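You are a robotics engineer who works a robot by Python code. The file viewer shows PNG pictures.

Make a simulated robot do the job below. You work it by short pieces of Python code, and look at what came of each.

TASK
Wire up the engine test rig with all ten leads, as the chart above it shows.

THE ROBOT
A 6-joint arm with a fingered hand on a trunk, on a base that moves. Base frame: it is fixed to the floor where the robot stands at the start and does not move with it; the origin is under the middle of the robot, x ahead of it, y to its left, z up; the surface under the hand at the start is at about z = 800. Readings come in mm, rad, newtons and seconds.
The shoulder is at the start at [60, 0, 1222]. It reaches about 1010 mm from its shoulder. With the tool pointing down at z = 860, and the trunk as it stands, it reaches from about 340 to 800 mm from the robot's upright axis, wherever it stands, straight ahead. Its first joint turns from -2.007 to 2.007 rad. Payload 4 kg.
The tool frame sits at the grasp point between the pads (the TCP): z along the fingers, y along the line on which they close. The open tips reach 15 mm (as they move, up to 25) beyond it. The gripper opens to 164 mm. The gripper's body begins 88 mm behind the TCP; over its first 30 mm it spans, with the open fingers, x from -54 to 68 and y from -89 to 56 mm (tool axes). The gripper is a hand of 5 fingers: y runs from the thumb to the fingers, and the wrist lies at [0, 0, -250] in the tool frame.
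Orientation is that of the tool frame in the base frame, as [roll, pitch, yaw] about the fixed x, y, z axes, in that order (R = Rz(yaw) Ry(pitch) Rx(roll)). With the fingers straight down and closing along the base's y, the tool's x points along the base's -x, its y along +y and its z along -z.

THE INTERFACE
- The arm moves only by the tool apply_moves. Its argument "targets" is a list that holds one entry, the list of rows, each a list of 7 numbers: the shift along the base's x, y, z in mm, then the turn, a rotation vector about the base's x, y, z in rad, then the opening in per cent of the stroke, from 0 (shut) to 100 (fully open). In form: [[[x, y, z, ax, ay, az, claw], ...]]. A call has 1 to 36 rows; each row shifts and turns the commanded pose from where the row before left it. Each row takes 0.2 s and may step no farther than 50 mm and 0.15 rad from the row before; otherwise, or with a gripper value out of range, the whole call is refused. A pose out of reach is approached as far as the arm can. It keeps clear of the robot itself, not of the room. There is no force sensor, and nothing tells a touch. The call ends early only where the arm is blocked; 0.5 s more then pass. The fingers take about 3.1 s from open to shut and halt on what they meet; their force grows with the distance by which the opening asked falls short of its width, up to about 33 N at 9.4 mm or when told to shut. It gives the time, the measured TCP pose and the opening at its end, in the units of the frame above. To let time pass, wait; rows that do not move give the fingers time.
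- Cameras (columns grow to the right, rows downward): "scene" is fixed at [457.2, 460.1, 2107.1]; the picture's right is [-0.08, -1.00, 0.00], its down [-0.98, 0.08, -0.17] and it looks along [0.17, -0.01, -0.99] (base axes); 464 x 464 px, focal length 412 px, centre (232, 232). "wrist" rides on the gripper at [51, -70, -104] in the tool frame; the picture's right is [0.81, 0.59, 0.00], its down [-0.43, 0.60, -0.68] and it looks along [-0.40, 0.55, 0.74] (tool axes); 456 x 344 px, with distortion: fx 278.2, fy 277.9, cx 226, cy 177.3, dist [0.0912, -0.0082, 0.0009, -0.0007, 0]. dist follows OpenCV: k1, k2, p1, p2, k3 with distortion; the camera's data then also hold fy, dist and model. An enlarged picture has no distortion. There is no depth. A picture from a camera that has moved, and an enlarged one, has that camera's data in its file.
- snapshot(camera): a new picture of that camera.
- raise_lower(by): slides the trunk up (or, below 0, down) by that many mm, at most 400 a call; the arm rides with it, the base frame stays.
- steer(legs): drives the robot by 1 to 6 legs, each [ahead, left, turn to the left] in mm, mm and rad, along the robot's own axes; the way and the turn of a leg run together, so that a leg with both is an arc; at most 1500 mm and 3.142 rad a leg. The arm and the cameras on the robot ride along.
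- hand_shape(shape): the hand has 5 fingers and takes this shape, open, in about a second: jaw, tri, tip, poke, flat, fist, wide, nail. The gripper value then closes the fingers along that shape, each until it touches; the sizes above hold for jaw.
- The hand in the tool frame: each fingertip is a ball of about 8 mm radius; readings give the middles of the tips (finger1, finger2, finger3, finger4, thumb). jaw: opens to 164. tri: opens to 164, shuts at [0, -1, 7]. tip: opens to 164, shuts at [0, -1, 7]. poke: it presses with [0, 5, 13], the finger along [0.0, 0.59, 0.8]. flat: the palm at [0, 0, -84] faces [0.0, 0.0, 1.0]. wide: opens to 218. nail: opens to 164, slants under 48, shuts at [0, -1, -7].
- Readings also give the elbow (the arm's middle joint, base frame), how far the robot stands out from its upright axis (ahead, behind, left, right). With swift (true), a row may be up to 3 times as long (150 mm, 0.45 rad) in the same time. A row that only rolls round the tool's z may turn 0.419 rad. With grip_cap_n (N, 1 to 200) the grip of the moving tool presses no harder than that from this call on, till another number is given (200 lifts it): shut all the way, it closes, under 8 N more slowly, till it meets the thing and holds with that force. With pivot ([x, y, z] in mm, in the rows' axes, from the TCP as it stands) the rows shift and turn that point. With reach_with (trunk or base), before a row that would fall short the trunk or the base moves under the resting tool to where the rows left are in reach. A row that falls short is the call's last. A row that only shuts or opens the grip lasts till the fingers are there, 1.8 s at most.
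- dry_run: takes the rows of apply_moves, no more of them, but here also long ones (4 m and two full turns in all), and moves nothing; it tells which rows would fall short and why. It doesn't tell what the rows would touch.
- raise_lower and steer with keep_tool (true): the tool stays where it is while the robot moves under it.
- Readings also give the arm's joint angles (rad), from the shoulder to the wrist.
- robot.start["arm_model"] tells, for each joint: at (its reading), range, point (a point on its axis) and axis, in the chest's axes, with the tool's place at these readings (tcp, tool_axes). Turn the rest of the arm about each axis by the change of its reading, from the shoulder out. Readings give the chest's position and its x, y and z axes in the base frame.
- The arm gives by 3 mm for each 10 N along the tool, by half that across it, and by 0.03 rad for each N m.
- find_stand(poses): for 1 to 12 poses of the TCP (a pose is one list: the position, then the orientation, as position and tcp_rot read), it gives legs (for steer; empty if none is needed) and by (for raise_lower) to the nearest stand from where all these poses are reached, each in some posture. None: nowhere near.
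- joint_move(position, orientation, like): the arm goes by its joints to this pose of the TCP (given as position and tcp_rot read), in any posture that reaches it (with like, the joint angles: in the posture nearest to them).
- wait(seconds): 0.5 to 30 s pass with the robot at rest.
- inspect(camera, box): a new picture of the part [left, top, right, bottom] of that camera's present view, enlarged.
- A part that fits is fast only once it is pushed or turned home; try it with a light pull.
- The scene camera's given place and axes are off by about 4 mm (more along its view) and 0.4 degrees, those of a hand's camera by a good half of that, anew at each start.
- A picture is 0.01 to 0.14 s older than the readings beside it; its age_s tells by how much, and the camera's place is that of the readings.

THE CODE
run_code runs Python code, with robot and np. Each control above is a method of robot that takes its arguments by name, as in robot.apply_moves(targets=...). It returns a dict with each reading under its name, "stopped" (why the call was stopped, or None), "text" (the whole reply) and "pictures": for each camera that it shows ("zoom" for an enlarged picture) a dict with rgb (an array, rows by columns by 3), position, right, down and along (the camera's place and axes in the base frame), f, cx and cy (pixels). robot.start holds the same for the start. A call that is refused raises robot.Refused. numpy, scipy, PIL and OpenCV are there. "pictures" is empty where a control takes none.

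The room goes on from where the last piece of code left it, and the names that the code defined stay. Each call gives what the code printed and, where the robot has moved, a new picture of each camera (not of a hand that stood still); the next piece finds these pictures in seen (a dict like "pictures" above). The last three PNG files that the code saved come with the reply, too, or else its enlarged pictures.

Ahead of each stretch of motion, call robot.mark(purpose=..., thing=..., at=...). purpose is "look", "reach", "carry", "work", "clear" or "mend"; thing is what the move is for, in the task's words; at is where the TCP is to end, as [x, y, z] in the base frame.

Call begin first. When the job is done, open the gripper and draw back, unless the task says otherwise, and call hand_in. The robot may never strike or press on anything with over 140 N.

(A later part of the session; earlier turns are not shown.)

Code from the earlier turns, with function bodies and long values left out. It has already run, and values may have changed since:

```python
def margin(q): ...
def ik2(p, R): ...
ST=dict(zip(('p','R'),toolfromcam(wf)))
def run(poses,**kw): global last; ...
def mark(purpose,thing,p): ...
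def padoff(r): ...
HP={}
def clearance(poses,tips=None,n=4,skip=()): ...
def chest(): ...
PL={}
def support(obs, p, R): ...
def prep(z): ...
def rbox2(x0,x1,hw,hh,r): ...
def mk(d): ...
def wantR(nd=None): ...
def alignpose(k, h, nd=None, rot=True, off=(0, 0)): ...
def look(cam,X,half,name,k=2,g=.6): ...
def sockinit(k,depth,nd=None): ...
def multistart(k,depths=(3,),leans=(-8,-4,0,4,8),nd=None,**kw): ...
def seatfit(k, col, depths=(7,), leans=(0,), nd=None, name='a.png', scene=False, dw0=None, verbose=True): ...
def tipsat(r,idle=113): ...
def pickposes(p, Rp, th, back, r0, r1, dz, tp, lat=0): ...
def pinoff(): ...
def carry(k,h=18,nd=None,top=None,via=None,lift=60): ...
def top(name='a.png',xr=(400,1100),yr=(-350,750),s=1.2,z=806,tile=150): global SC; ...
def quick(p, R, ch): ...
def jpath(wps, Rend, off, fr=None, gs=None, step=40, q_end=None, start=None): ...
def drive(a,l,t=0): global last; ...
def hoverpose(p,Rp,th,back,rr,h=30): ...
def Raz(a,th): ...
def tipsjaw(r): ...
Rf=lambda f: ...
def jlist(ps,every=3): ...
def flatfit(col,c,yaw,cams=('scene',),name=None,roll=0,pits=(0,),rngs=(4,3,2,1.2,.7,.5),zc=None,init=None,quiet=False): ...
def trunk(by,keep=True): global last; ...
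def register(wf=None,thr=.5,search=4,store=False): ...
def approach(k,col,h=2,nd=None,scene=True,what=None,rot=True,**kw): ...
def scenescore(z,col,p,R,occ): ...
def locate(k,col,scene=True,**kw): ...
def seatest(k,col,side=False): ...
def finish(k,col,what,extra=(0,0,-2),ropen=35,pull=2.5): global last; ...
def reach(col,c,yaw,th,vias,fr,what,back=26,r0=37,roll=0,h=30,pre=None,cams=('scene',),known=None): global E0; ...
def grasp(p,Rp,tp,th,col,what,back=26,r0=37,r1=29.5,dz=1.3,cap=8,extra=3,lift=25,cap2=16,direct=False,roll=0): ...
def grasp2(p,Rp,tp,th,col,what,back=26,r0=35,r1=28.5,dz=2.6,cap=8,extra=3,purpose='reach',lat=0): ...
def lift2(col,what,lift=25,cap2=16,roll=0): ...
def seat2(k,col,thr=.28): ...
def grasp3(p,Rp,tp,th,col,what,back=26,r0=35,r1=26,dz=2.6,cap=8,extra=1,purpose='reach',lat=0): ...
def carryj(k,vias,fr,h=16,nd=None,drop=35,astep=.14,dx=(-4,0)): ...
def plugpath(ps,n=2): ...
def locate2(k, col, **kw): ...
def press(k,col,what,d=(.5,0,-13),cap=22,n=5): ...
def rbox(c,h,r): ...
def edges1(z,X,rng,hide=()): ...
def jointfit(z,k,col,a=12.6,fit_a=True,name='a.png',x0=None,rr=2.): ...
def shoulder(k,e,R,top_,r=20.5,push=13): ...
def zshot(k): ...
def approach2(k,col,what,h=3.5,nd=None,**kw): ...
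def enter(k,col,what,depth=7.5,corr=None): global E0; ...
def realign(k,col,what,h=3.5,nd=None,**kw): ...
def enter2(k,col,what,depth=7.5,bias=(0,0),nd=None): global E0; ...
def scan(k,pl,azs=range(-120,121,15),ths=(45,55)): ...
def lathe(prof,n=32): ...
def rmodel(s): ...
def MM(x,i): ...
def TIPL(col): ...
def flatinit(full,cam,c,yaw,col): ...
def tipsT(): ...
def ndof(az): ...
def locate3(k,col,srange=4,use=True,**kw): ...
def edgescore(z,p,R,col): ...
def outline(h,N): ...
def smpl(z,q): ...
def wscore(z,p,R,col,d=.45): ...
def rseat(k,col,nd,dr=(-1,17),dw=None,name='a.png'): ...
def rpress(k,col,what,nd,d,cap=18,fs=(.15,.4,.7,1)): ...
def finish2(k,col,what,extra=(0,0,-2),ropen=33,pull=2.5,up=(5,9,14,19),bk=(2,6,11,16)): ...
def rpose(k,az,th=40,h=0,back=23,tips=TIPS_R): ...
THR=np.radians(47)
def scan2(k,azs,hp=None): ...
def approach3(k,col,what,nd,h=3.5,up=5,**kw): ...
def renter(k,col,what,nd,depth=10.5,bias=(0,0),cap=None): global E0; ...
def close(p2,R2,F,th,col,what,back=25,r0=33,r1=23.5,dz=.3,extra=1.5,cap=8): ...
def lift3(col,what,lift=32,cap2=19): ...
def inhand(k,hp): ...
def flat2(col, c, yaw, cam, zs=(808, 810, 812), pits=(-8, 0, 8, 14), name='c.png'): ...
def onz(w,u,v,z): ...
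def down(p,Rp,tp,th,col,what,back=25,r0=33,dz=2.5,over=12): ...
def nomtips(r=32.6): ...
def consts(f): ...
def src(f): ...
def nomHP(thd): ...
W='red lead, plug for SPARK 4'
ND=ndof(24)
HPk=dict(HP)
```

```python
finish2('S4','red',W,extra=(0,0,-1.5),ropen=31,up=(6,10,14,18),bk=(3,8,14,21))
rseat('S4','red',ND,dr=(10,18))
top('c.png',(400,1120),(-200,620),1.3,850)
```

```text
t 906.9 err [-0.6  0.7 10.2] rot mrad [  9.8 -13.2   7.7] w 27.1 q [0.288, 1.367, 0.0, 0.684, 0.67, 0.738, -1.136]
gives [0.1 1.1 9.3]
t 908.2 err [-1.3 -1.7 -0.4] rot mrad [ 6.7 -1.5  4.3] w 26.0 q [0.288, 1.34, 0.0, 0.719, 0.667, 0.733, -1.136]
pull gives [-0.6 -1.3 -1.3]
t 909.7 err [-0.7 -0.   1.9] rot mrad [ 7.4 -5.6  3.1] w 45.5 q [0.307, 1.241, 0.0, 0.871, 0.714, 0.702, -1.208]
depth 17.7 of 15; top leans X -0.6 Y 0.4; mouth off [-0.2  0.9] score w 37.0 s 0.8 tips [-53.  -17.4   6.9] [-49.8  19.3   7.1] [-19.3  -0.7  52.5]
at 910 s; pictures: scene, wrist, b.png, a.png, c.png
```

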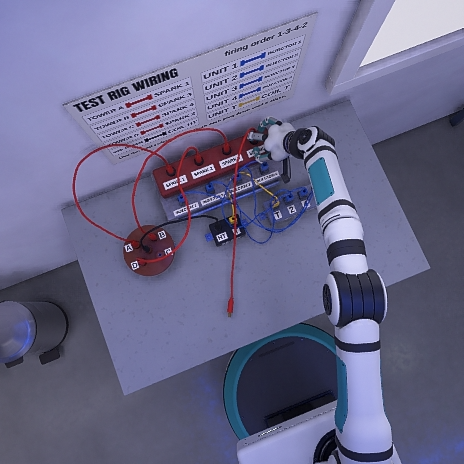

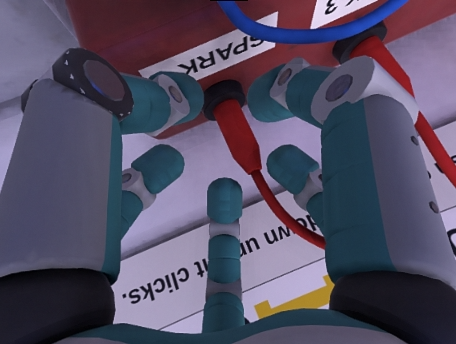

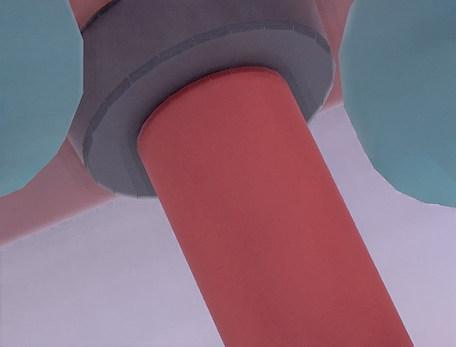

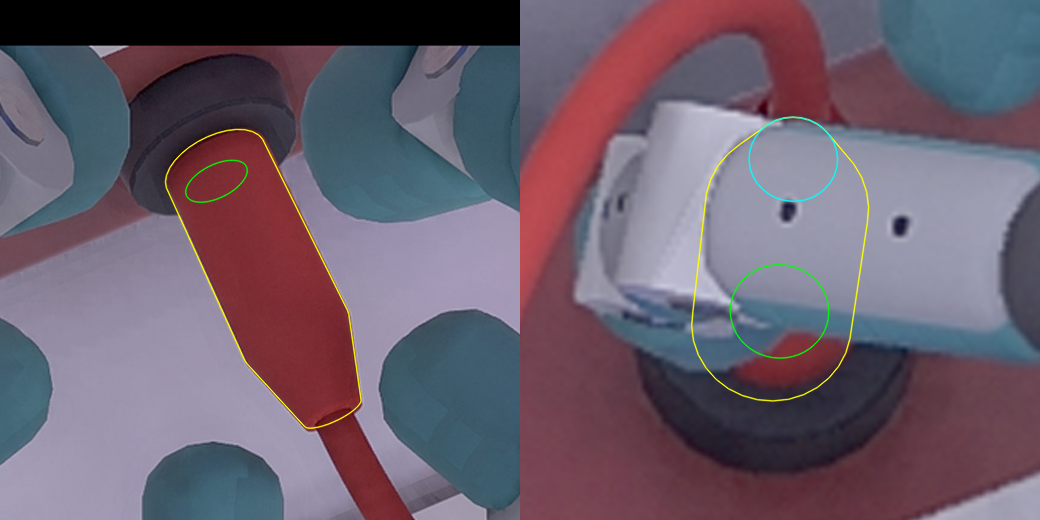

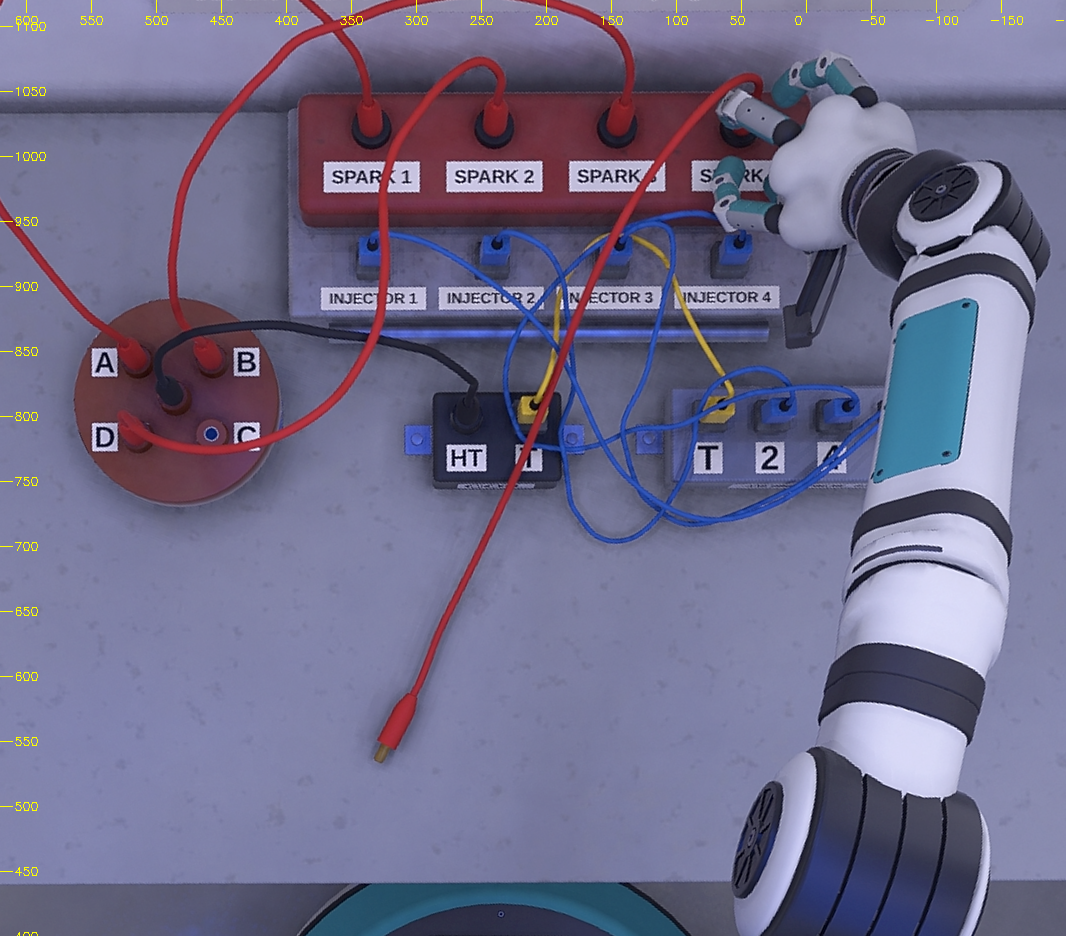

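```python
pS,RS=flatfit('red',(565,313),np.radians(154),name='a.png')
c0,Rc0=chest(); print(c0)
for thd in (35,38,41,44,47):
  for h in (0,30):
    pin,R=hoverpose(pS,RS,np.radians(thd),26,33,h=h)[:2]
    pt=pin-R@padoff(33)
    q,e=ik2(Rc0.T@(pt-c0),Rc0.T@R)
    print(thd,h,np.round(pt),np.round(q,2).tolist(),'e %.2f'%e,'m %.2f'%margin(q),clearance([(pt,R,0)],tips=tipsjaw(33),n=3))
for thd in (42,48,56):
    scan2('TC',(-10,0,10,30,40,55),nomHP(thd))
```

```text
flat red [545.9 323.4 808. ] yaw 152.1 pitch 0.5 roll -0.0 q 213 213
[ 106.6  203.6 1261.1]
35 0 [553. 320. 830.] [-0.11, 1.08, 0.0, 1.68, 0.4, 0.95, 0.26] e 0.00 m 0.46 [('table', (0.5, 'f2', 0)), ('coil', (99.0, 'palm', 0)), ('plugHT', (110.7, 'wrist', 0))]
35 30 [553. 320. 860.] [-0.11, 1.0, 0.0, 1.72, 0.39, 0.98, 0.27] e 0.00 m 0.43 [('table', (30.5, 'f2', 0)), ('coil', (112.9, 'f2', 0)), ('plugHT', (127.4, 'wrist', 0))]
38 0 [554. 319. 830.] [-0.09, 1.11, 0.0, 1.63, 0.4, 1.02, 0.25] e 0.00 m 0.39 [('table', (0.5, 'f2', 0)), ('coil', (92.2, 'palm', 0)), ('plugHT', (100.7, 'wrist', 0))]
38 30 [554. 319. 860.] [-0.09, 1.03, 0.0, 1.68, 0.39, 1.05, 0.26] e 0.00 m 0.37 [('table', (30.5, 'f2', 0)), ('coil', (109.5, 'f2', 0)), ('plugHT', (117.4, 'wrist', 0))]
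41 0 [555. 319. 831.] [-0.08, 1.14, 0.0, 1.58, 0.4, 1.09, 0.25] e 0.00 m 0.33 [('table', (0.5, 'f2', 0)), ('coil', (85.5, 'palm', 0)), ('plugHT', (90.8, 'wrist', 0))]
41 30 [555. 319. 861.] [-0.08, 1.06, 0.0, 1.63, 0.4, 1.11, 0.26] e 0.00 m 0.30 [('table', (30.5, 'f2', 0)), ('coil', (103.9, 'palm', 0)), ('plugHT', (107.4, 'wrist', 0))]
44 0 [556. 318. 832.] [-0.07, 1.17, 0.0, 1.54, 0.41, 1.15, 0.24] e 0.00 m 0.26 [('table', (0.5, 'f2', 0)), ('coil', (78.9, 'palm', 0)), ('plugHT', (81.0, 'wrist', 0))]
44 30 [556. 318. 862.] [-0.07, 1.1, 0.0, 1.59, 0.4, 1.18, 0.25] e 0.00 m 0.24 [('table', (30.5, 'f2', 0)), ('plugHT', (97.5, 'wrist', 0)), ('coil', (97.9, 'palm', 0))]
47 0 [557. 317. 833.] [-0.06, 1.21, 0.0, 1.48, 0.41, 1.22, 0.24] e 0.00 m 0.19 [('table', (0.5, 'f2', 0)), ('plugHT', (70.1, 'wrist', 0)), ('coil', (72.5, 'palm', 0))]
47 30 [557. 317. 863.] [-0.06, 1.13, 0.0, 1.54, 0.41, 1.24, 0.25] e 0.00 m 0.17 [('table', (30.5, 'f2', 0)), ('plugHT', (87.6, 'wrist', 0)), ('coil', (91.5, 'palm', 0))]
TC -10 [-0.6, 0.98, 1.75, -1.98, 0.6, 2.63] 0.37 [('cap', (-2.6, 'f5', 0)), ('plugTM', (-0.5, 'f2', 0)), ('plugTD', (3.3, 'f1', 0))] open [('plugTD', (12.6, 'f1', 0))]
TC 0 [-0.55, 0.95, 1.83, -2.33, 0.55, 2.79] 0.22 [('cap', (-2.4, 'f5', 0)), ('plugTM', (1.8, 'f2', 0)), ('plugTD', (10.8, 'f1', 0))] open [('plugTM', (18.8, 'f2', 0))]
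TC 10 [-0.48, 0.94, 1.87, -2.69, 0.53, 2.95] 0.05 [('cap', (-2.4, 'f5', 0)), ('plugTM', (4.3, 'f2', 0)), ('plugTD', (15.8, 'f2', 0))] open [('cap', (19.9, 'f5', 0))]
TC 30 [-0.34, 0.93, 1.88, 2.86, 0.52, -3.02] -0.02 [('cap', (-2.2, 'f5', 0)), ('plugTM', (11.1, 'f2', 0)), ('plugTD', (16.3, 'f2', 0))] open [('cap', (19.9, 'f5', 0))]
TC 40 [-0.27, 0.94, 1.85, 2.49, 0.54, -2.86] 0.14 [('cap', (-2.2, 'f5', 0)), ('plugTM', (14.9, 'f2', 0)), ('plugTD', (17.3, 'f2', 0))] open [('cap', (19.9, 'f5', 0))]
TC 55 [-0.19, 0.98, 1.75, 1.97, 0.6, -2.63] 0.38 [('cap', (-2.2, 'f5', 0)), ('plugTM', (13.0, 'f3', 0)), ('plugTB', (17.2, 'f3', 0))] open [('cap', (19.9, 'f5', 0))]
TC -10 [-0.58, 0.95, 1.73, -1.82, 0.49, 2.45] 0.56 [('plugTM', (-1.6, 'f2', 0)), ('cap', (0.8, 'f5', 0)), ('plugTD', (3.9, 'f1', 0))] open [('plugTD', (13.6, 'f1', 0))]
TC 0 [-0.53, 0.93, 1.8, -2.17, 0.42, 2.62] 0.39 [('plugTM', (0.3, 'f2', 0)), ('cap', (0.8, 'f5', 0)), ('plugTD', (11.6, 'f1', 0))] open [('plugTM', (17.8, 'f2', 0))]
TC 10 [-0.47, 0.91, 1.84, -2.59, 0.37, 2.83] 0.17 [('cap', (0.8, 'f5', 0)), ('plugTM', (3.4, 'f2', 0)), ('plugTD', (15.4, 'f2', 0))] open [('plugTM', (20.6, 'f2', 0))]
TC 30 [-0.35, 0.9, 1.85, 2.79, 0.36, -2.95] 0.06 [('cap', (0.8, 'f5', 0)), ('plugTM', (10.2, 'f2', 0)), ('plugTD', (14.9, 'f2', 0))] open [('cap', (22.9, 'f5', 0))]
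TC 40 [-0.29, 0.92, 1.82, 2.35, 0.39, -2.71] 0.29 [('cap', (0.8, 'f5', 0)), ('plugTM', (14.2, 'f2', 0)), ('plugTD', (15.9, 'f2', 0))] open [('cap', (23.0, 'f5', 0))]
TC 55 [-0.21, 0.95, 1.73, 1.8, 0.49, -2.44] 0.56 [('cap', (0.8, 'f5', 0)), ('plugTM', (12.2, 'f3', 0)), ('plugTB', (16.0, 'f3', 0))] open [('cap', (23.0, 'f5', 0))]
TC -10 [-0.55, 0.93, 1.68, -1.43, 0.38, 2.04] 0.88 [('plugTM', (-4.3, 'f2', 0)), ('plugTD', (4.3, 'f1', 0)), ('cap', (5.1, 'f5', 0))] open [('plugTM', (13.4, 'f2', 0))]
TC 0 [-0.51, 0.91, 1.74, -1.71, 0.27, 2.14] 0.83 [('plugTM', (-1.8, 'f2', 0)), ('cap', (5.1, 'f5', 0)), ('plugTD', (12.4, 'f1', 0))] open [('plugTM', (16.2, 'f2', 0))]
TC 10 [-0.46, 0.89, 1.77, -2.14, 0.18, 2.38] 0.62 [('plugTM', (1.6, 'f2', 0)), ('cap', (5.1, 'f5', 0)), ('plugTD', (15.3, 'f2', 0))] open [('plugTM', (19.0, 'f2', 0))]
TC 30 [-0.36, 0.89, 1.78, 2.44, 0.15, -2.59] 0.41 [('cap', (5.1, 'f5', 0)), ('plugTM', (9.3, 'f2', 0)), ('plugTD', (12.2, 'f2', 0))] open [('plugTM', (24.8, 'f2', 0))]
TC 40 [-0.31, 0.9, 1.76, 1.88, 0.23, -2.22] 0.78 [('cap', (5.1, 'f5', 0)), ('plugTM', (13.3, 'f2', 0)), ('plugTD', (13.5, 'f2', 0))] open [('plugTM', (27.7, 'f2', 0))]
TC 55 [-0.25, 0.93, 1.68, 1.42, 0.38, -2.04] 0.89 [('cap', (5.1, 'f5', 0)), ('plugTM', (11.5, 'f3', 0)), ('plugTB', (13.3, 'f3', 0))] open [('plugTM', (26.4, 'f3', 0))]
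at 910 s; pictures: a.png
```

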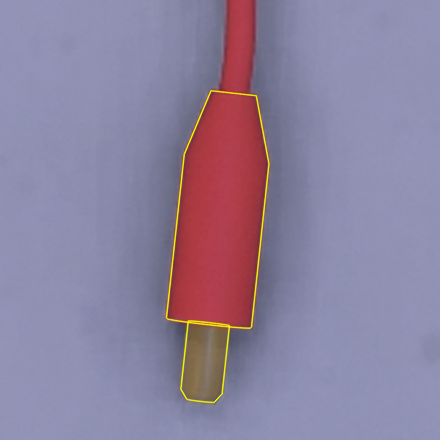

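```python
W='red lead, plug for TOWER C'
cur=ST['p']+ST['R']@padoff(31); b=-ST['R'][:,2]
print(cur,b)
p,Rp,tp=reach('red',(565,313),152,THR,[(850,30,1085),(680,175,1040),(580,295,915)],(.1,.5,.88),W,r0=33,back=26,pre=[cur+b*30+np.array([-8,-6,4.]),cur+b*65+np.array([-18,-12,10.])])
```

```text
[996.   59.3 965. ] [-0.5 -0.3  0.8]
flat red [545.9 323.4 808. ] yaw 152.1 pitch 0.4 roll -0.0 q 213 213
{'err': np.float64(0.0), 'margin': np.float64(0.17), 'j6min': np.float64(0.69), 'dq': np.float64(0.13), 'end': [-0.06, 1.13, 0.0, 1.54, 0.41, 1.24, 0.25]} 21 [('plugS4', (29.1, 'f2', 0)), ('table', (30.5, 'f2', 19)), ('plugI4', (37.1, 'f5', 0)), ('cover', (39.5, 'f5', 0))] down: [('table', (0.5, 'f2', 0)), ('plugHT', (70.0, 'wrist', 0)), ('coil', (72.5, 'palm', 0)), ('plugCT', (74.1, 'wrist', 0))]
t 915.2 err [0.6 0.7 0.8] rot mrad [-0.4 -5.1 -5.6] w 49.7 q [-0.061, 1.121, 0.0, 1.552, 0.412, 1.234, 0.248]
flat red [544.7 325.4 808.5] yaw 152.1 pitch 0.3 roll -0.0 q 178 178
at 915 s; pictures: scene, wrist, c.png, a.png
```

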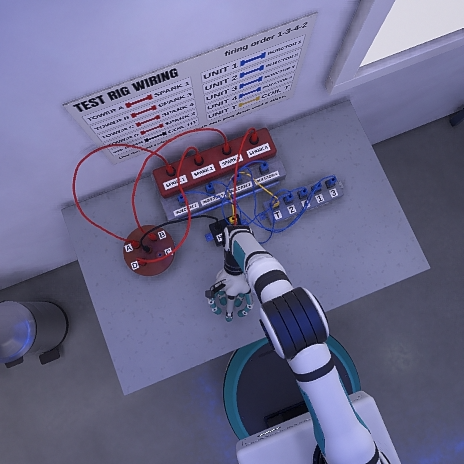

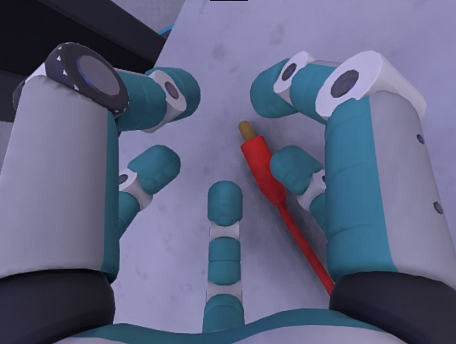

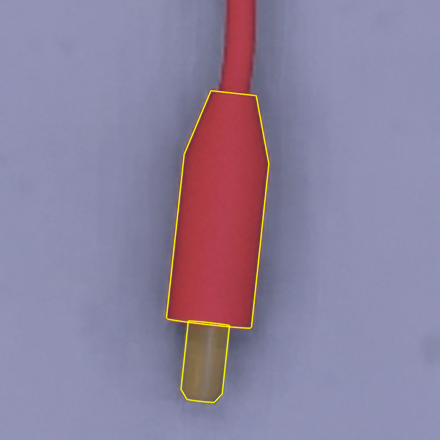

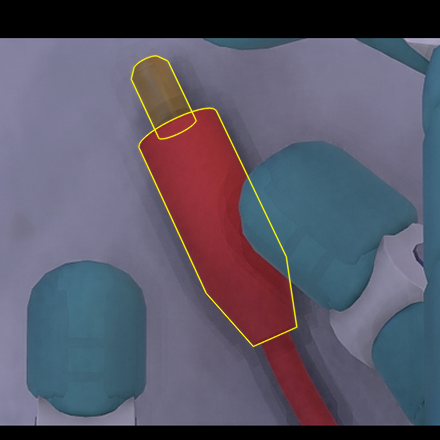

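```python
p2,R2,F=down(p,Rp,tp,THR,'red',W,back=26,dz=2.2)
```

```text
{'err': np.float64(0.0), 'margin': np.float64(0.18), 'j6min': np.float64(1.22), 'dq': np.float64(0.02), 'end': [-0.07, 1.2, 0.0, 1.5, 0.41, 1.22, 0.24]} [('table', (0.9, 'f2', 4)), ('plugHT', (71.8, 'wrist', 4))]
t 916.4 err [1.4 0.3 0.7] rot mrad [ 0.5 -3.3 -6. ] w 49.7 q [-0.061, 1.19, 0.0, 1.508, 0.415, 1.21, 0.236]
flat red [545.2 323.9 807. ] yaw 152.3 pitch 0.9 roll 0.0 q 207 207
tips in plug frame [-26.5 -19.    2.2] [-25.8  18.5   1.7] tips z [809.6 809.1]
at 916 s; pictures: scene, wrist, b.png
```

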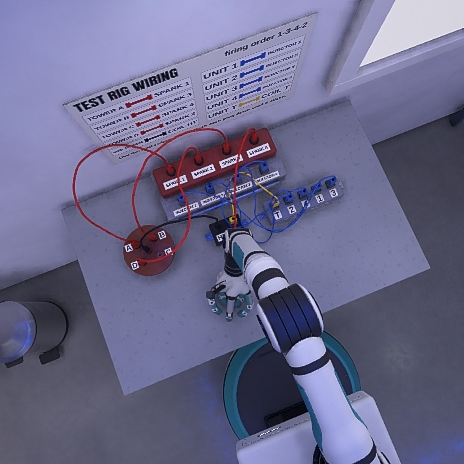

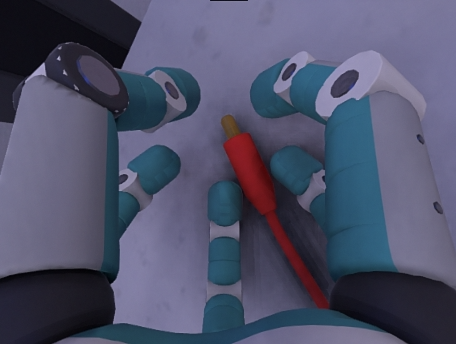

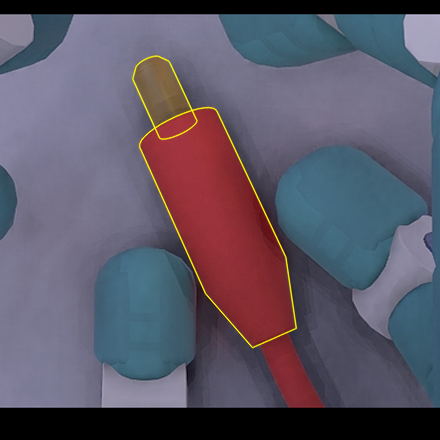

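```python
ok=close(p2,R2,(F+2*nomtips())/3,THR,'red',W,back=26,dz=0.9)
if ok:
    lift3('red',W,cap2=19)
    print(HP)
    scan2('TC',(-10,0,10,40,48,56))
```

```text
correction [-0.3  0.3 -1.3]
t 927.6 err [0.3 0.7 2.1] rot mrad [-0.4 -5.1 -6. ] w 33.5 q [-0.058, 1.216, 0.0, 1.482, 0.412, 1.211, 0.234]
fingertips [[14.9, -3.9, 2.5], [14.5, 12.3, 2.9], [-14.2, 13.3, 4.6], [-15.0, -5.7, 2.0], [0.2, -18.0, 3.1]]
squeeze on: True
t 929.1 err [-0.4  1.4  1.2] rot mrad [-0.4 -5.1 -6. ] w 33.3 q [-0.058, 1.133, 0.0, 1.539, 0.408, 1.234, 0.244]
fingertips [[10.0, -3.9, -1.0], [13.0, 7.4, 1.1], [-12.5, 9.2, 1.2], [-11.5, -3.4, -1.1], [0.5, -11.7, -0.5]]
theta 43.9 yaw -0.5 roll 0.0 q 84/85 tips [-24.9 -13.1   3.1] [-26.   12.4   1.7] [-12.2  -0.7  17.4] dw [0. 0. 0.] []
[541.2 325.1 851.2]
{'p': array([-0.3, -8.4, 20.5]), 'R': array([[-0. , -1. ,  0. ],
       [-0.7,  0. , -0.7],
       [ 0.7, -0. , -0.7]]), 'col': 'red'}
TC -10 [-0.59, 0.97, 1.75, -1.96, 0.56, 2.6] 0.40 [('plugTM', (10.0, 'f2', 0)), ('cap', (11.3, 'f5', 0)), ('plugTD', (12.5, 'f1', 0))] open [('plugTD', (12.3, 'f1', 0))]
TC 0 [-0.54, 0.95, 1.82, -2.31, 0.51, 2.77] 0.24 [('cap', (11.7, 'f5', 0)), ('plugTM', (13.9, 'f2', 0)), ('plugTD', (17.3, 'f2', 0))] open [('plugTM', (17.7, 'f2', 0))]
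TC 10 [-0.48, 0.93, 1.86, -2.68, 0.48, 2.94] 0.06 [('cap', (11.7, 'f5', 0)), ('plugTM', (17.8, 'f2', 0)), ('plugTD', (19.1, 'f2', 0))] open [('cap', (20.1, 'f5', 0))]
TC 40 [-0.28, 0.94, 1.84, 2.44, 0.5, -2.81] 0.20 [('cap', (11.8, 'f5', 0)), ('plugTM', (27.4, 'f2', 0)), ('plugTD', (27.5, 'f2', 0))] open [('cap', (20.2, 'f5', 0))]
TC 48 [-0.23, 0.96, 1.79, 2.15, 0.53, -2.67] 0.33 [('cap', (11.8, 'f5', 0)), ('plugTM', (26.5, 'f3', 0)), ('plugTB', (27.7, 'f3', 0))] open [('cap', (20.2, 'f5', 0))]
TC 56 [-0.19, 0.98, 1.73, 1.88, 0.58, -2.55] 0.45 [('cap', (11.8, 'f5', 0)), ('plugTM', (24.8, 'f3', 0)), ('plugTB', (25.1, 'f3', 0))] open [('cap', (20.2, 'f5', 0))]
at 929 s; pictures: scene, wrist, a.png
```

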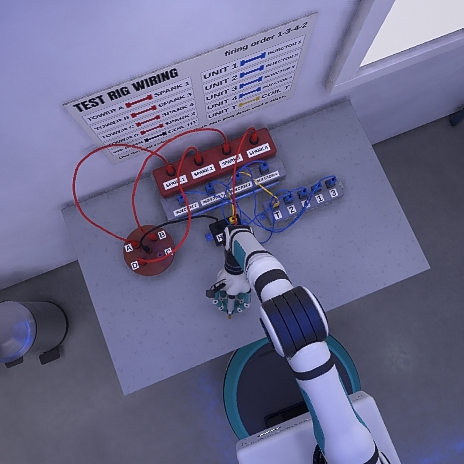

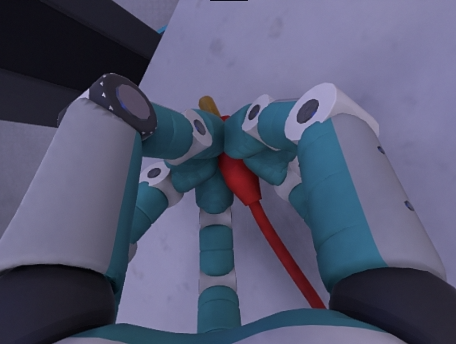

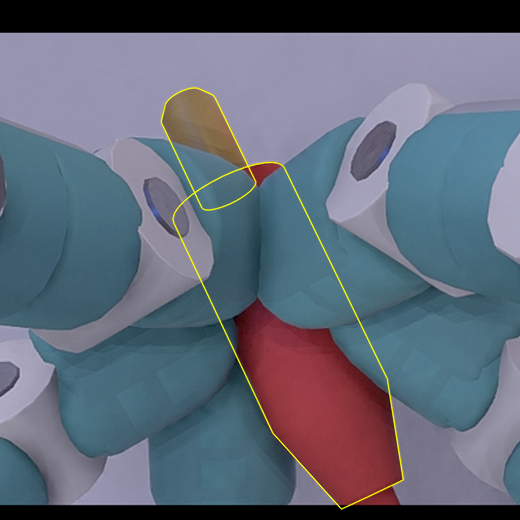

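```python
ND=ndof(0)
ps,J=carryj('TC',[(590,345,950),(655,410,1010)],(.3,.8),h=17,nd=ND,dx=(-34,-4),drop=10)
jlist(ps,2)
for p_,R_,g_ in ps[::1]: print(np.round(p_+R_@pinoff()),'axis',np.round(R_@HP['R'][:,0],2).tolist(),'knuckle',np.round(p_+R_@np.array([0,56,-88.])),'cam',np.round(p_+R_@np.array([51,-70,-104.])),'wrist',np.round(p_-250*R_[:,2]))
```

```text
{'err': np.float64(0.0), 'margin': np.float64(0.21), 'j6min': np.float64(0.48), 'dq': np.float64(0.29), 'end': [-0.54, 0.87, 0.0, 1.86, -2.25, 0.48, 2.7]} 20 [('plugTM', (21.9, 'f2', 18)), ('plugTD', (25.1, 'f1', 18)), ('TC', (36.4, 'f5', 18)), ('cap', (43.5, 'f5', 18))] seated: [('TC', (7.4, 'f5', 0)), ('cap', (13.7, 'f5', 0)), ('plugTM', (14.3, 'f2', 0)), ('plugTD', (18.1, 'f2', 0))]
0 [-0.09, 1.1, 1.56, 0.37, 1.21, 0.28] 0.0
2 [-0.21, 0.96, 1.66, 0.19, 1.08, 0.44] 0.0
4 [-0.34, 0.86, 1.73, -0.03, 1.01, 0.65] 0.0
6 [-0.48, 0.79, 1.78, -0.29, 1.0, 0.89] 0.0
8 [-0.57, 0.7, 1.88, -0.51, 0.89, 1.08] 0.0
10 [-0.63, 0.6, 2.02, -0.81, 0.7, 1.36] 0.0
12 [-0.67, 0.55, 2.13, -1.29, 0.6, 1.81] 0.0
14 [-0.67, 0.59, 2.17, -1.8, 0.61, 2.29] 0.0
16 [-0.59, 0.75, 2.02, -2.18, 0.53, 2.67] 0.0
18 [-0.55, 0.85, 1.89, -2.26, 0.49, 2.72] 0.0
[565. 316. 858.] axis [-0.9, 0.43, 0.0] knuckle [652. 274. 889.] cam [604. 357. 987.] wrist [ 719.  246. 1045.]
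[569. 320. 872.] axis [-0.93, 0.36, -0.1] knuckle [656. 288. 913.] cam [595. 376. 998.] wrist [ 712.  279. 1074.]
[573. 324. 885.] axis [-0.94, 0.29, -0.2] knuckle [658. 302. 935.] cam [ 585.  393. 1007.] wrist [ 702.  312. 1100.]
[576. 329. 899.] axis [-0.93, 0.2, -0.29] knuckle [659. 317. 956.] cam [ 575.  409. 1014.] wrist [ 689.  346. 1122.]
[580. 333. 912.] axis [-0.92, 0.11, -0.38] knuckle [658. 333. 976.] cam [ 565.  423. 1019.] wrist [ 675.  378. 1140.]
[583. 337. 926.] axis [-0.89, 0.01, -0.45] knuckle [657. 348. 995.] cam [ 555.  436. 1022.] wrist [ 657.  410. 1154.]
[587. 342. 939.] axis [-0.86, -0.1, -0.51] knuckle [ 654.  364. 1012.] cam [ 545.  446. 1023.] wrist [ 639.  440. 1164.]
[593. 347. 951.] axis [-0.8, -0.19, -0.56] knuckle [ 652.  380. 1027.] cam [ 537.  455. 1023.] wrist [ 619.  465. 1172.]
[602. 357. 961.] axis [-0.72, -0.23, -0.66] knuckle [ 649.  390. 1043.] cam [ 531.  458. 1028.] wrist [ 594.  469. 1185.]
[611. 366. 970.] axis [-0.62, -0.25, -0.74] knuckle [ 646.  400. 1058.] cam [ 527.  461. 1030.] wrist [ 570.  472. 1194.]
[621. 376. 979.] axis [-0.51, -0.27, -0.82] knuckle [ 643.  410. 1071.] cam [ 524.  464. 1031.] wrist [ 547.  472. 1199.]
[631. 386. 988.] axis [-0.39, -0.28, -0.88] knuckle [ 640.  418. 1083.] cam [ 523.  466. 1029.] wrist [ 525.  471. 1199.]
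[640. 395. 997.] axis [-0.27, -0.27, -0.92] knuckle [ 636.  426. 1093.] cam [ 524.  467. 1027.] wrist [ 505.  468. 1196.]
[ 651.  405. 1005.] axis [-0.14, -0.26, -0.95] knuckle [ 633.  432. 1100.] cam [ 527.  469. 1022.] wrist [ 489.  463. 1188.]
[671. 417. 999.] axis [-0.06, -0.21, -0.98] knuckle [ 645.  438. 1094.] cam [ 543.  475. 1011.] wrist [ 494.  459. 1173.]
[700. 430. 979.] axis [-0.03, -0.13, -0.99] knuckle [ 672.  442. 1075.] cam [571. 485. 993.] wrist [ 519.  454. 1152.]
[730. 443. 959.] axis [-0.01, -0.04, -1.0] knuckle [ 699.  446. 1055.] cam [600. 495. 975.] wrist [ 545.  450. 1129.]
[753. 451. 946.] axis [0.0, 0.0, -1.0] knuckle [ 722.  450. 1042.] cam [623. 501. 963.] wrist [ 566.  449. 1114.]
[770. 453. 941.] axis [0.0, 0.0, -1.0] knuckle [ 739.  452. 1037.] cam [640. 504. 958.] wrist [ 583.  451. 1109.]
[778. 454. 939.] axis [0.0, 0.0, -1.0] knuckle [ 747.  453. 1035.] cam [648. 505. 955.] wrist [ 592.  452. 1107.]
at 929 s; pictures: none, as the robot has not moved
```

```python
assert J['margin']>.1
mark('carry',W,ps[-1][0]); run(ps,grip_cap_n=20)
PL['dw']=np.zeros(3); locate3('TC','red',ths=(-4,3,10))
top('c.png',(620,1120),(0,620),1.8,950)
```

```text
t 933.9 err [-0.7  0.9  2.3] rot mrad [ 5.1 -5.1  6.3] w 33.3 q [-0.536, 0.857, 0.0, 1.871, -2.281, 0.483, 2.726]
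reg ['TC'] [0.5 0.3 0.7] own rim [0.5 0.2 0.7] 0.56
scene s 0.0 [2.1, 2.3, 2.5, 2.8, 3.5, 5.1, 7.8, 11.3, 12.7, 12.7, 10.7, 6.7, 4.2, 3.0, 2.5, 2.7, 2.8] sd [0.83, -0.31, -0.47]
theta 47.2 yaw 0.0 roll 0.1 q 85/85 tips [-25.4 -13.3   2.9] [-26.5  12.7   2.6] [-13.7  -0.4  18.7] dw [0.5 0.3 0.7] []
  tip-sock [ 2.1  0.5 18. ] lean [3.6 0.7] twist 0.1 pin-sock [-3.2  0.3 58.7]
at 938 s; pictures: scene, wrist, a.png, b.png, c.png
```

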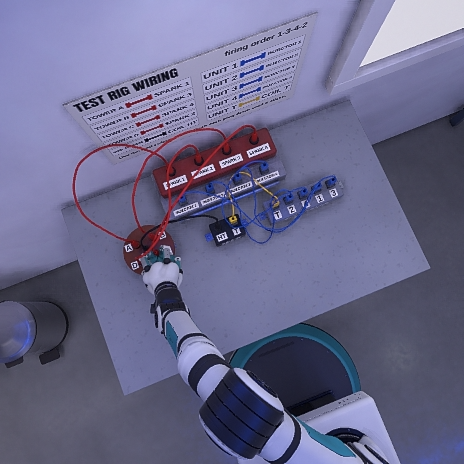

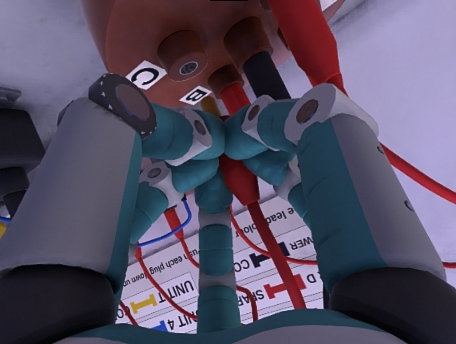

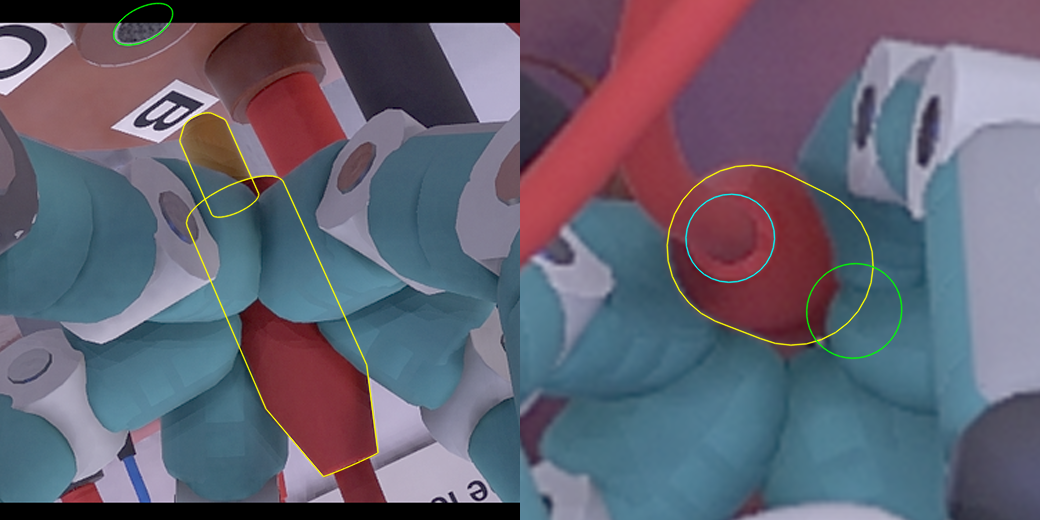

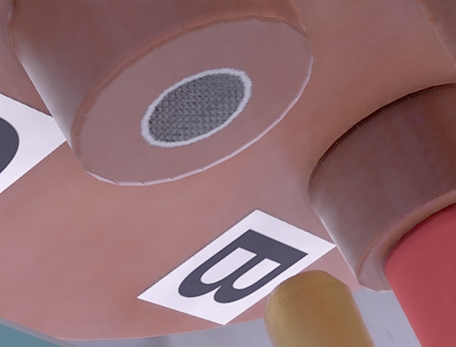

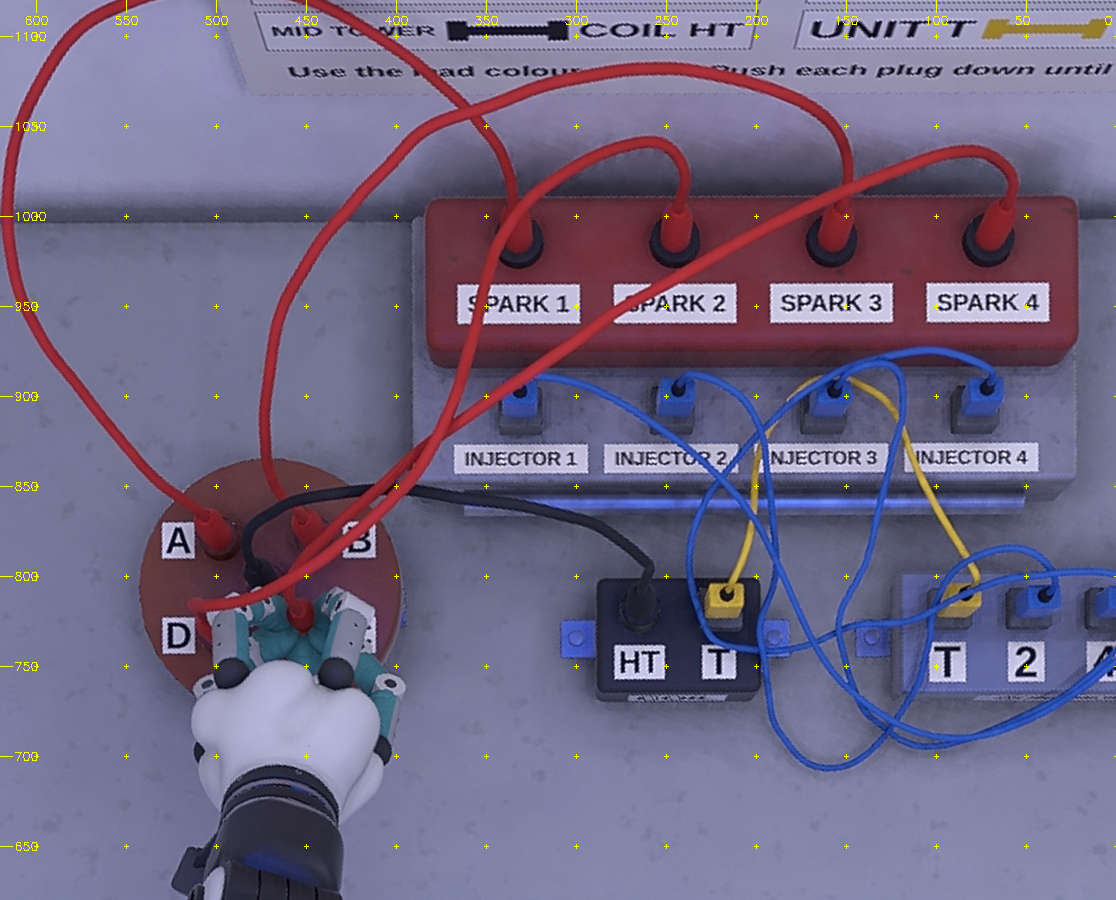

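```python
approach3('TC','red',W,ND,ths=(0,4))
```

```text
{'err': np.float64(0.0), 'margin': np.float64(0.33), 'j6min': np.float64(0.42), 'dq': np.float64(0.09), 'end': [-0.53, 0.89, 0.0, 1.82, -2.15, 0.42, 2.59]} [('plugTM', (16.8, 'f2', 3)), ('plugTD', (20.9, 'f1', 3)), ('TC', (23.7, 'f5', 3)), ('cap', (31.6, 'f5', 3))]
t 939.5 err [1.1 0.3 1.3] rot mrad [-1.8 -6.5  7.8] w 33.3 q [-0.529, 0.88, 0.0, 1.827, -2.173, 0.421, 2.606]
fingertips [[10.0, -3.9, -1.0], [13.0, 7.4, 1.1], [-13.0, 8.3, 0.5], [-11.5, -3.4, -1.1], [0.1, -12.2, -1.0]]
reg ['TC'] [0.5 0.5 0.5] own rim [0.5 0.5 0.6] 0.54
scene s 0.5 [1.8, 2.1, 2.4, 2.6, 3.0, 4.0, 6.0, 8.8, 11.3, 12.1, 11.4, 8.4, 4.8, 3.0, 2.1, 2.1, 2.6] sd [0.84, -0.32, -0.45]
theta 47.7 yaw -0.0 roll 0.0 q 86/87 tips [-25.5 -13.3   2.9] [-26.5  12.7   2.6] [-13.8  -0.4  18.8] dw [0.9 0.4 0.3] []
  tip-sock [ 1.9 -0.2  3.8] lean [ 0.7 -0.3] twist 0.2 pin-sock [-1.3  0.3 44.8]
at 942 s; pictures: scene, wrist, a.png, b.png
```

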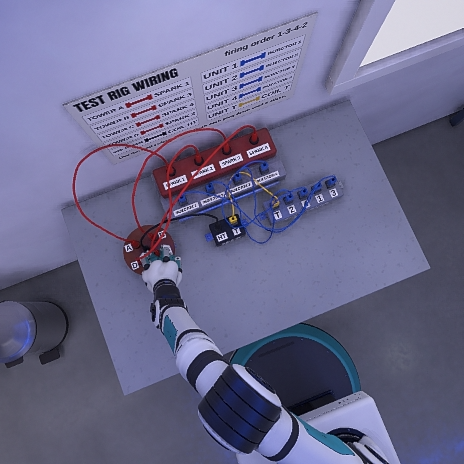

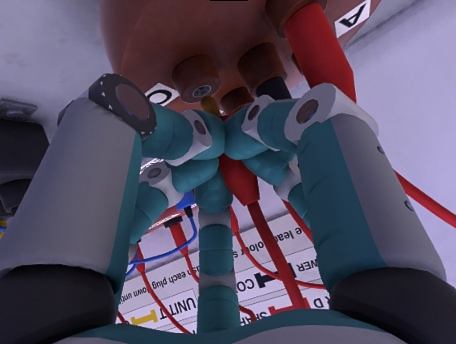

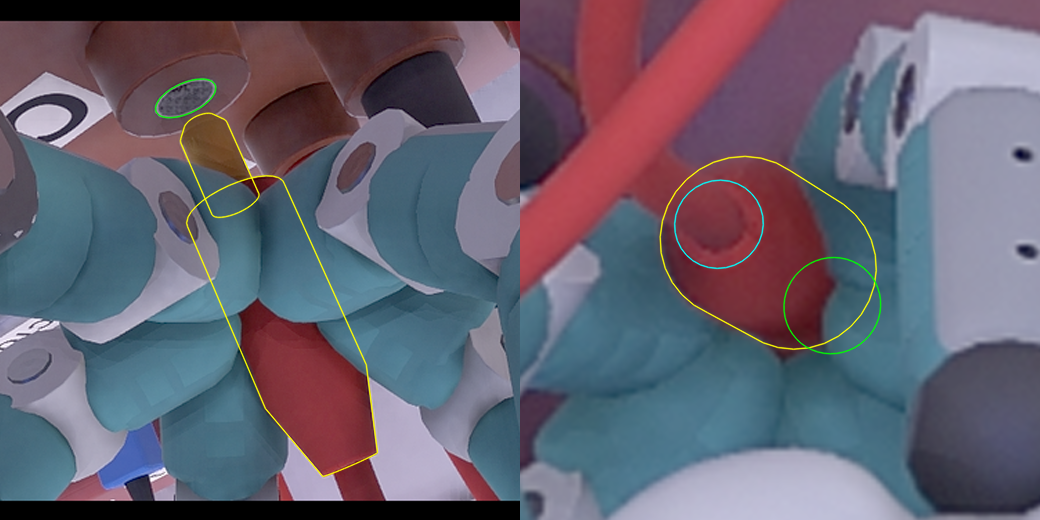

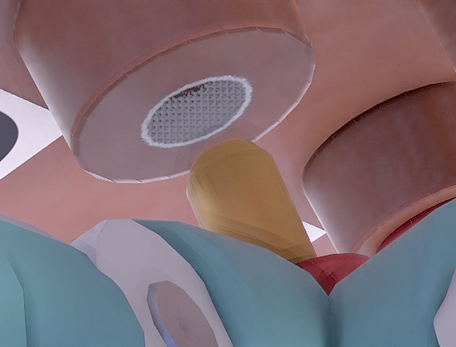

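```python
HPk=dict(HP); renter('TC','red',W,ND); inhand('TC',HPk)
```

```text
t 943.3 err [ 1.6 -0.4  3.3] rot mrad [-2.1 -5.9  0.5] w 33.7 q [-0.531, 0.909, 0.0, 1.81, -2.171, 0.419, 2.618]
fingertips [[10.0, -3.9, -1.0], [13.0, 7.4, 1.1], [-13.0, 8.3, 0.5], [-11.5, -3.4, -1.1], [0.1, -12.2, -1.0]]
gives [ 0.5 -0.7  2. ]
depth 9.5 of 15; top leans X -1.0 Y 0.2; mouth off [0.4 0.5] score w 13.9 s 10.4 tips [-25.5 -13.7   2.9] [-26.5  12.3   2.8] [-14.1  -0.9  19.1]
by grip: tip-sock [-0.2  1.  -9.6] top leans [0.1 0. ]
at 946 s; pictures: scene, wrist, a.png, b.png
```

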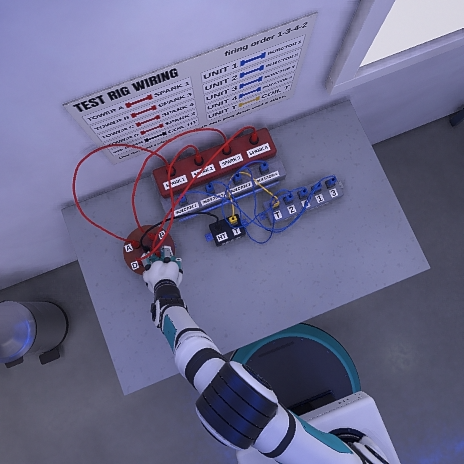

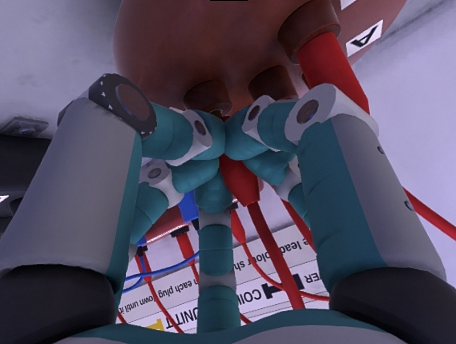

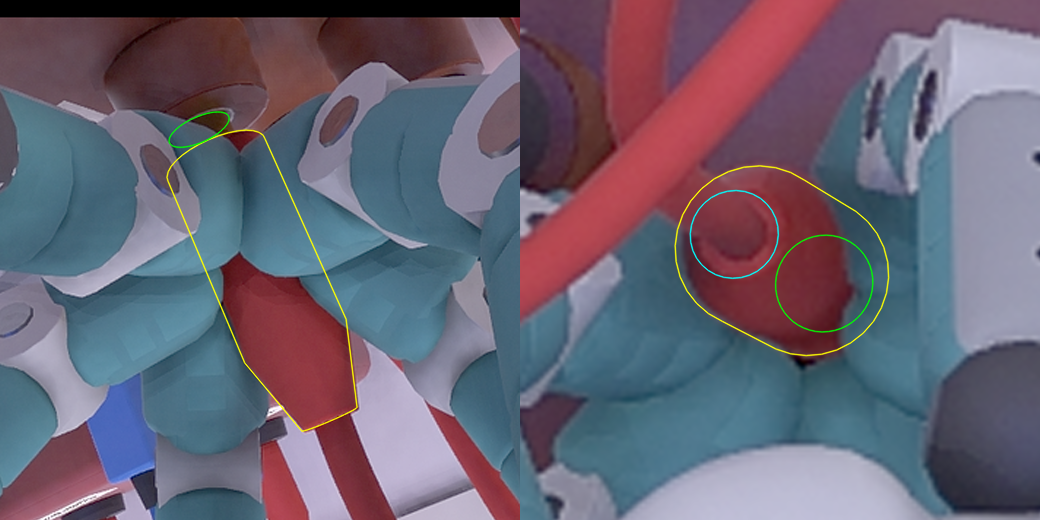

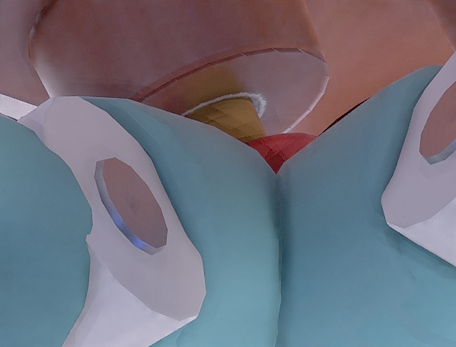

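```python
rpress('TC','red',W,ND,(0,-0.3,-15),cap=22,fs=(.12,.35,.6,.82,1)); inhand('TC',HPk)
```

```text
t 947.4 err [ 1.5  1.5 10.9] rot mrad [  1.8 -13.9   0.5] w 32.8 q [-0.531, 0.934, 0.0, 1.798, -2.204, 0.431, 2.655]
fingertips [[9.9, -2.7, -1.1], [13.0, 7.4, 1.1], [-13.3, 9.5, 1.5], [-10.7, -3.1, -0.5], [0.0, -11.0, -1.1]]
gives [0.4 1.2 9.6]
depth 14.9 of 15; top leans X -0.7 Y -0.0; mouth off [ 0.2 -0. ] score w 13.2 s 13.1 tips [-24.2 -13.2   2.7] [-25.2  13.1   1. ] [-13.5  -0.3  17.9]
by grip: tip-sock [  0.3   0.  -16.2] top leans [-0.4 -0.2]
at 950 s; pictures: scene, wrist, a.png
```

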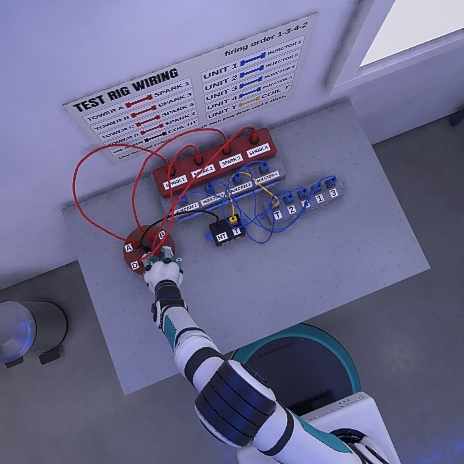

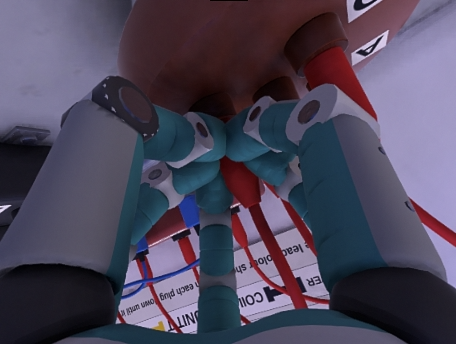

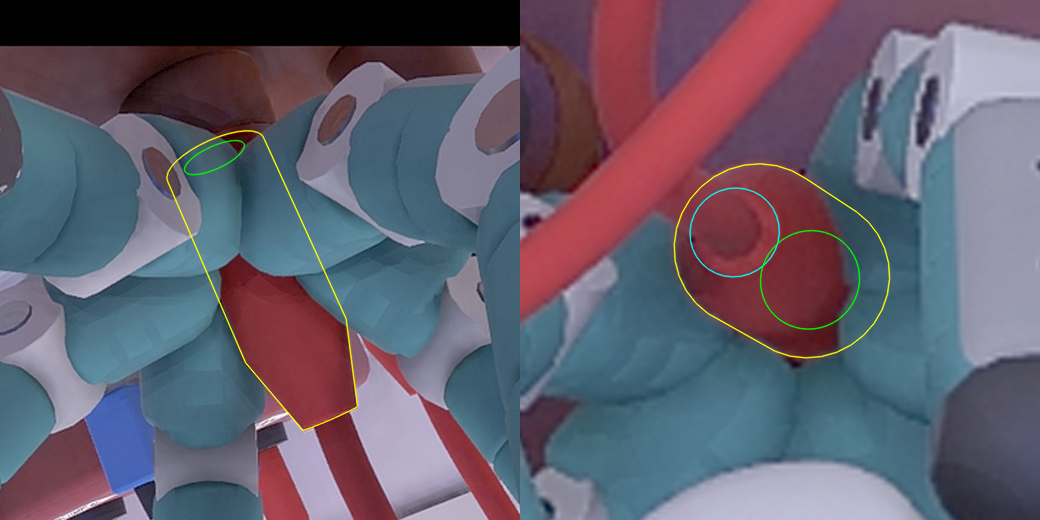

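```python
finish2('TC','red',W,extra=None,ropen=31,up=(7,12,17,21),bk=(2,7,13,20))
rseat('TC','red',ND,dr=(10,18))
top('c.png',(620,1120),(0,620),1.8,950)
```

```text
t 951.2 err [-1.3 -0.6 -0.9] rot mrad [-0.1  0.1  1.5] w 33.9 q [-0.531, 0.916, 0.0, 1.81, -2.178, 0.417, 2.627]
pull gives [-2.4 -0.9 -2.2]
t 952.6 err [-1.5  1.1  0.4] rot mrad [-0.1 -3.9  1.5] w 45.5 q [-0.552, 0.85, 0.0, 1.885, -2.169, 0.431, 2.639]
depth 15.4 of 15; top leans X -0.5 Y 0.1; mouth off [0.5 0.2] score w 27.8 s 6.0 tips [-52.8 -19.1   6.6] [-53.2  16.8   7.9] [-16.4  -1.6  48.5]
at 953 s; pictures: scene, wrist, b.png, a.png, c.png
```

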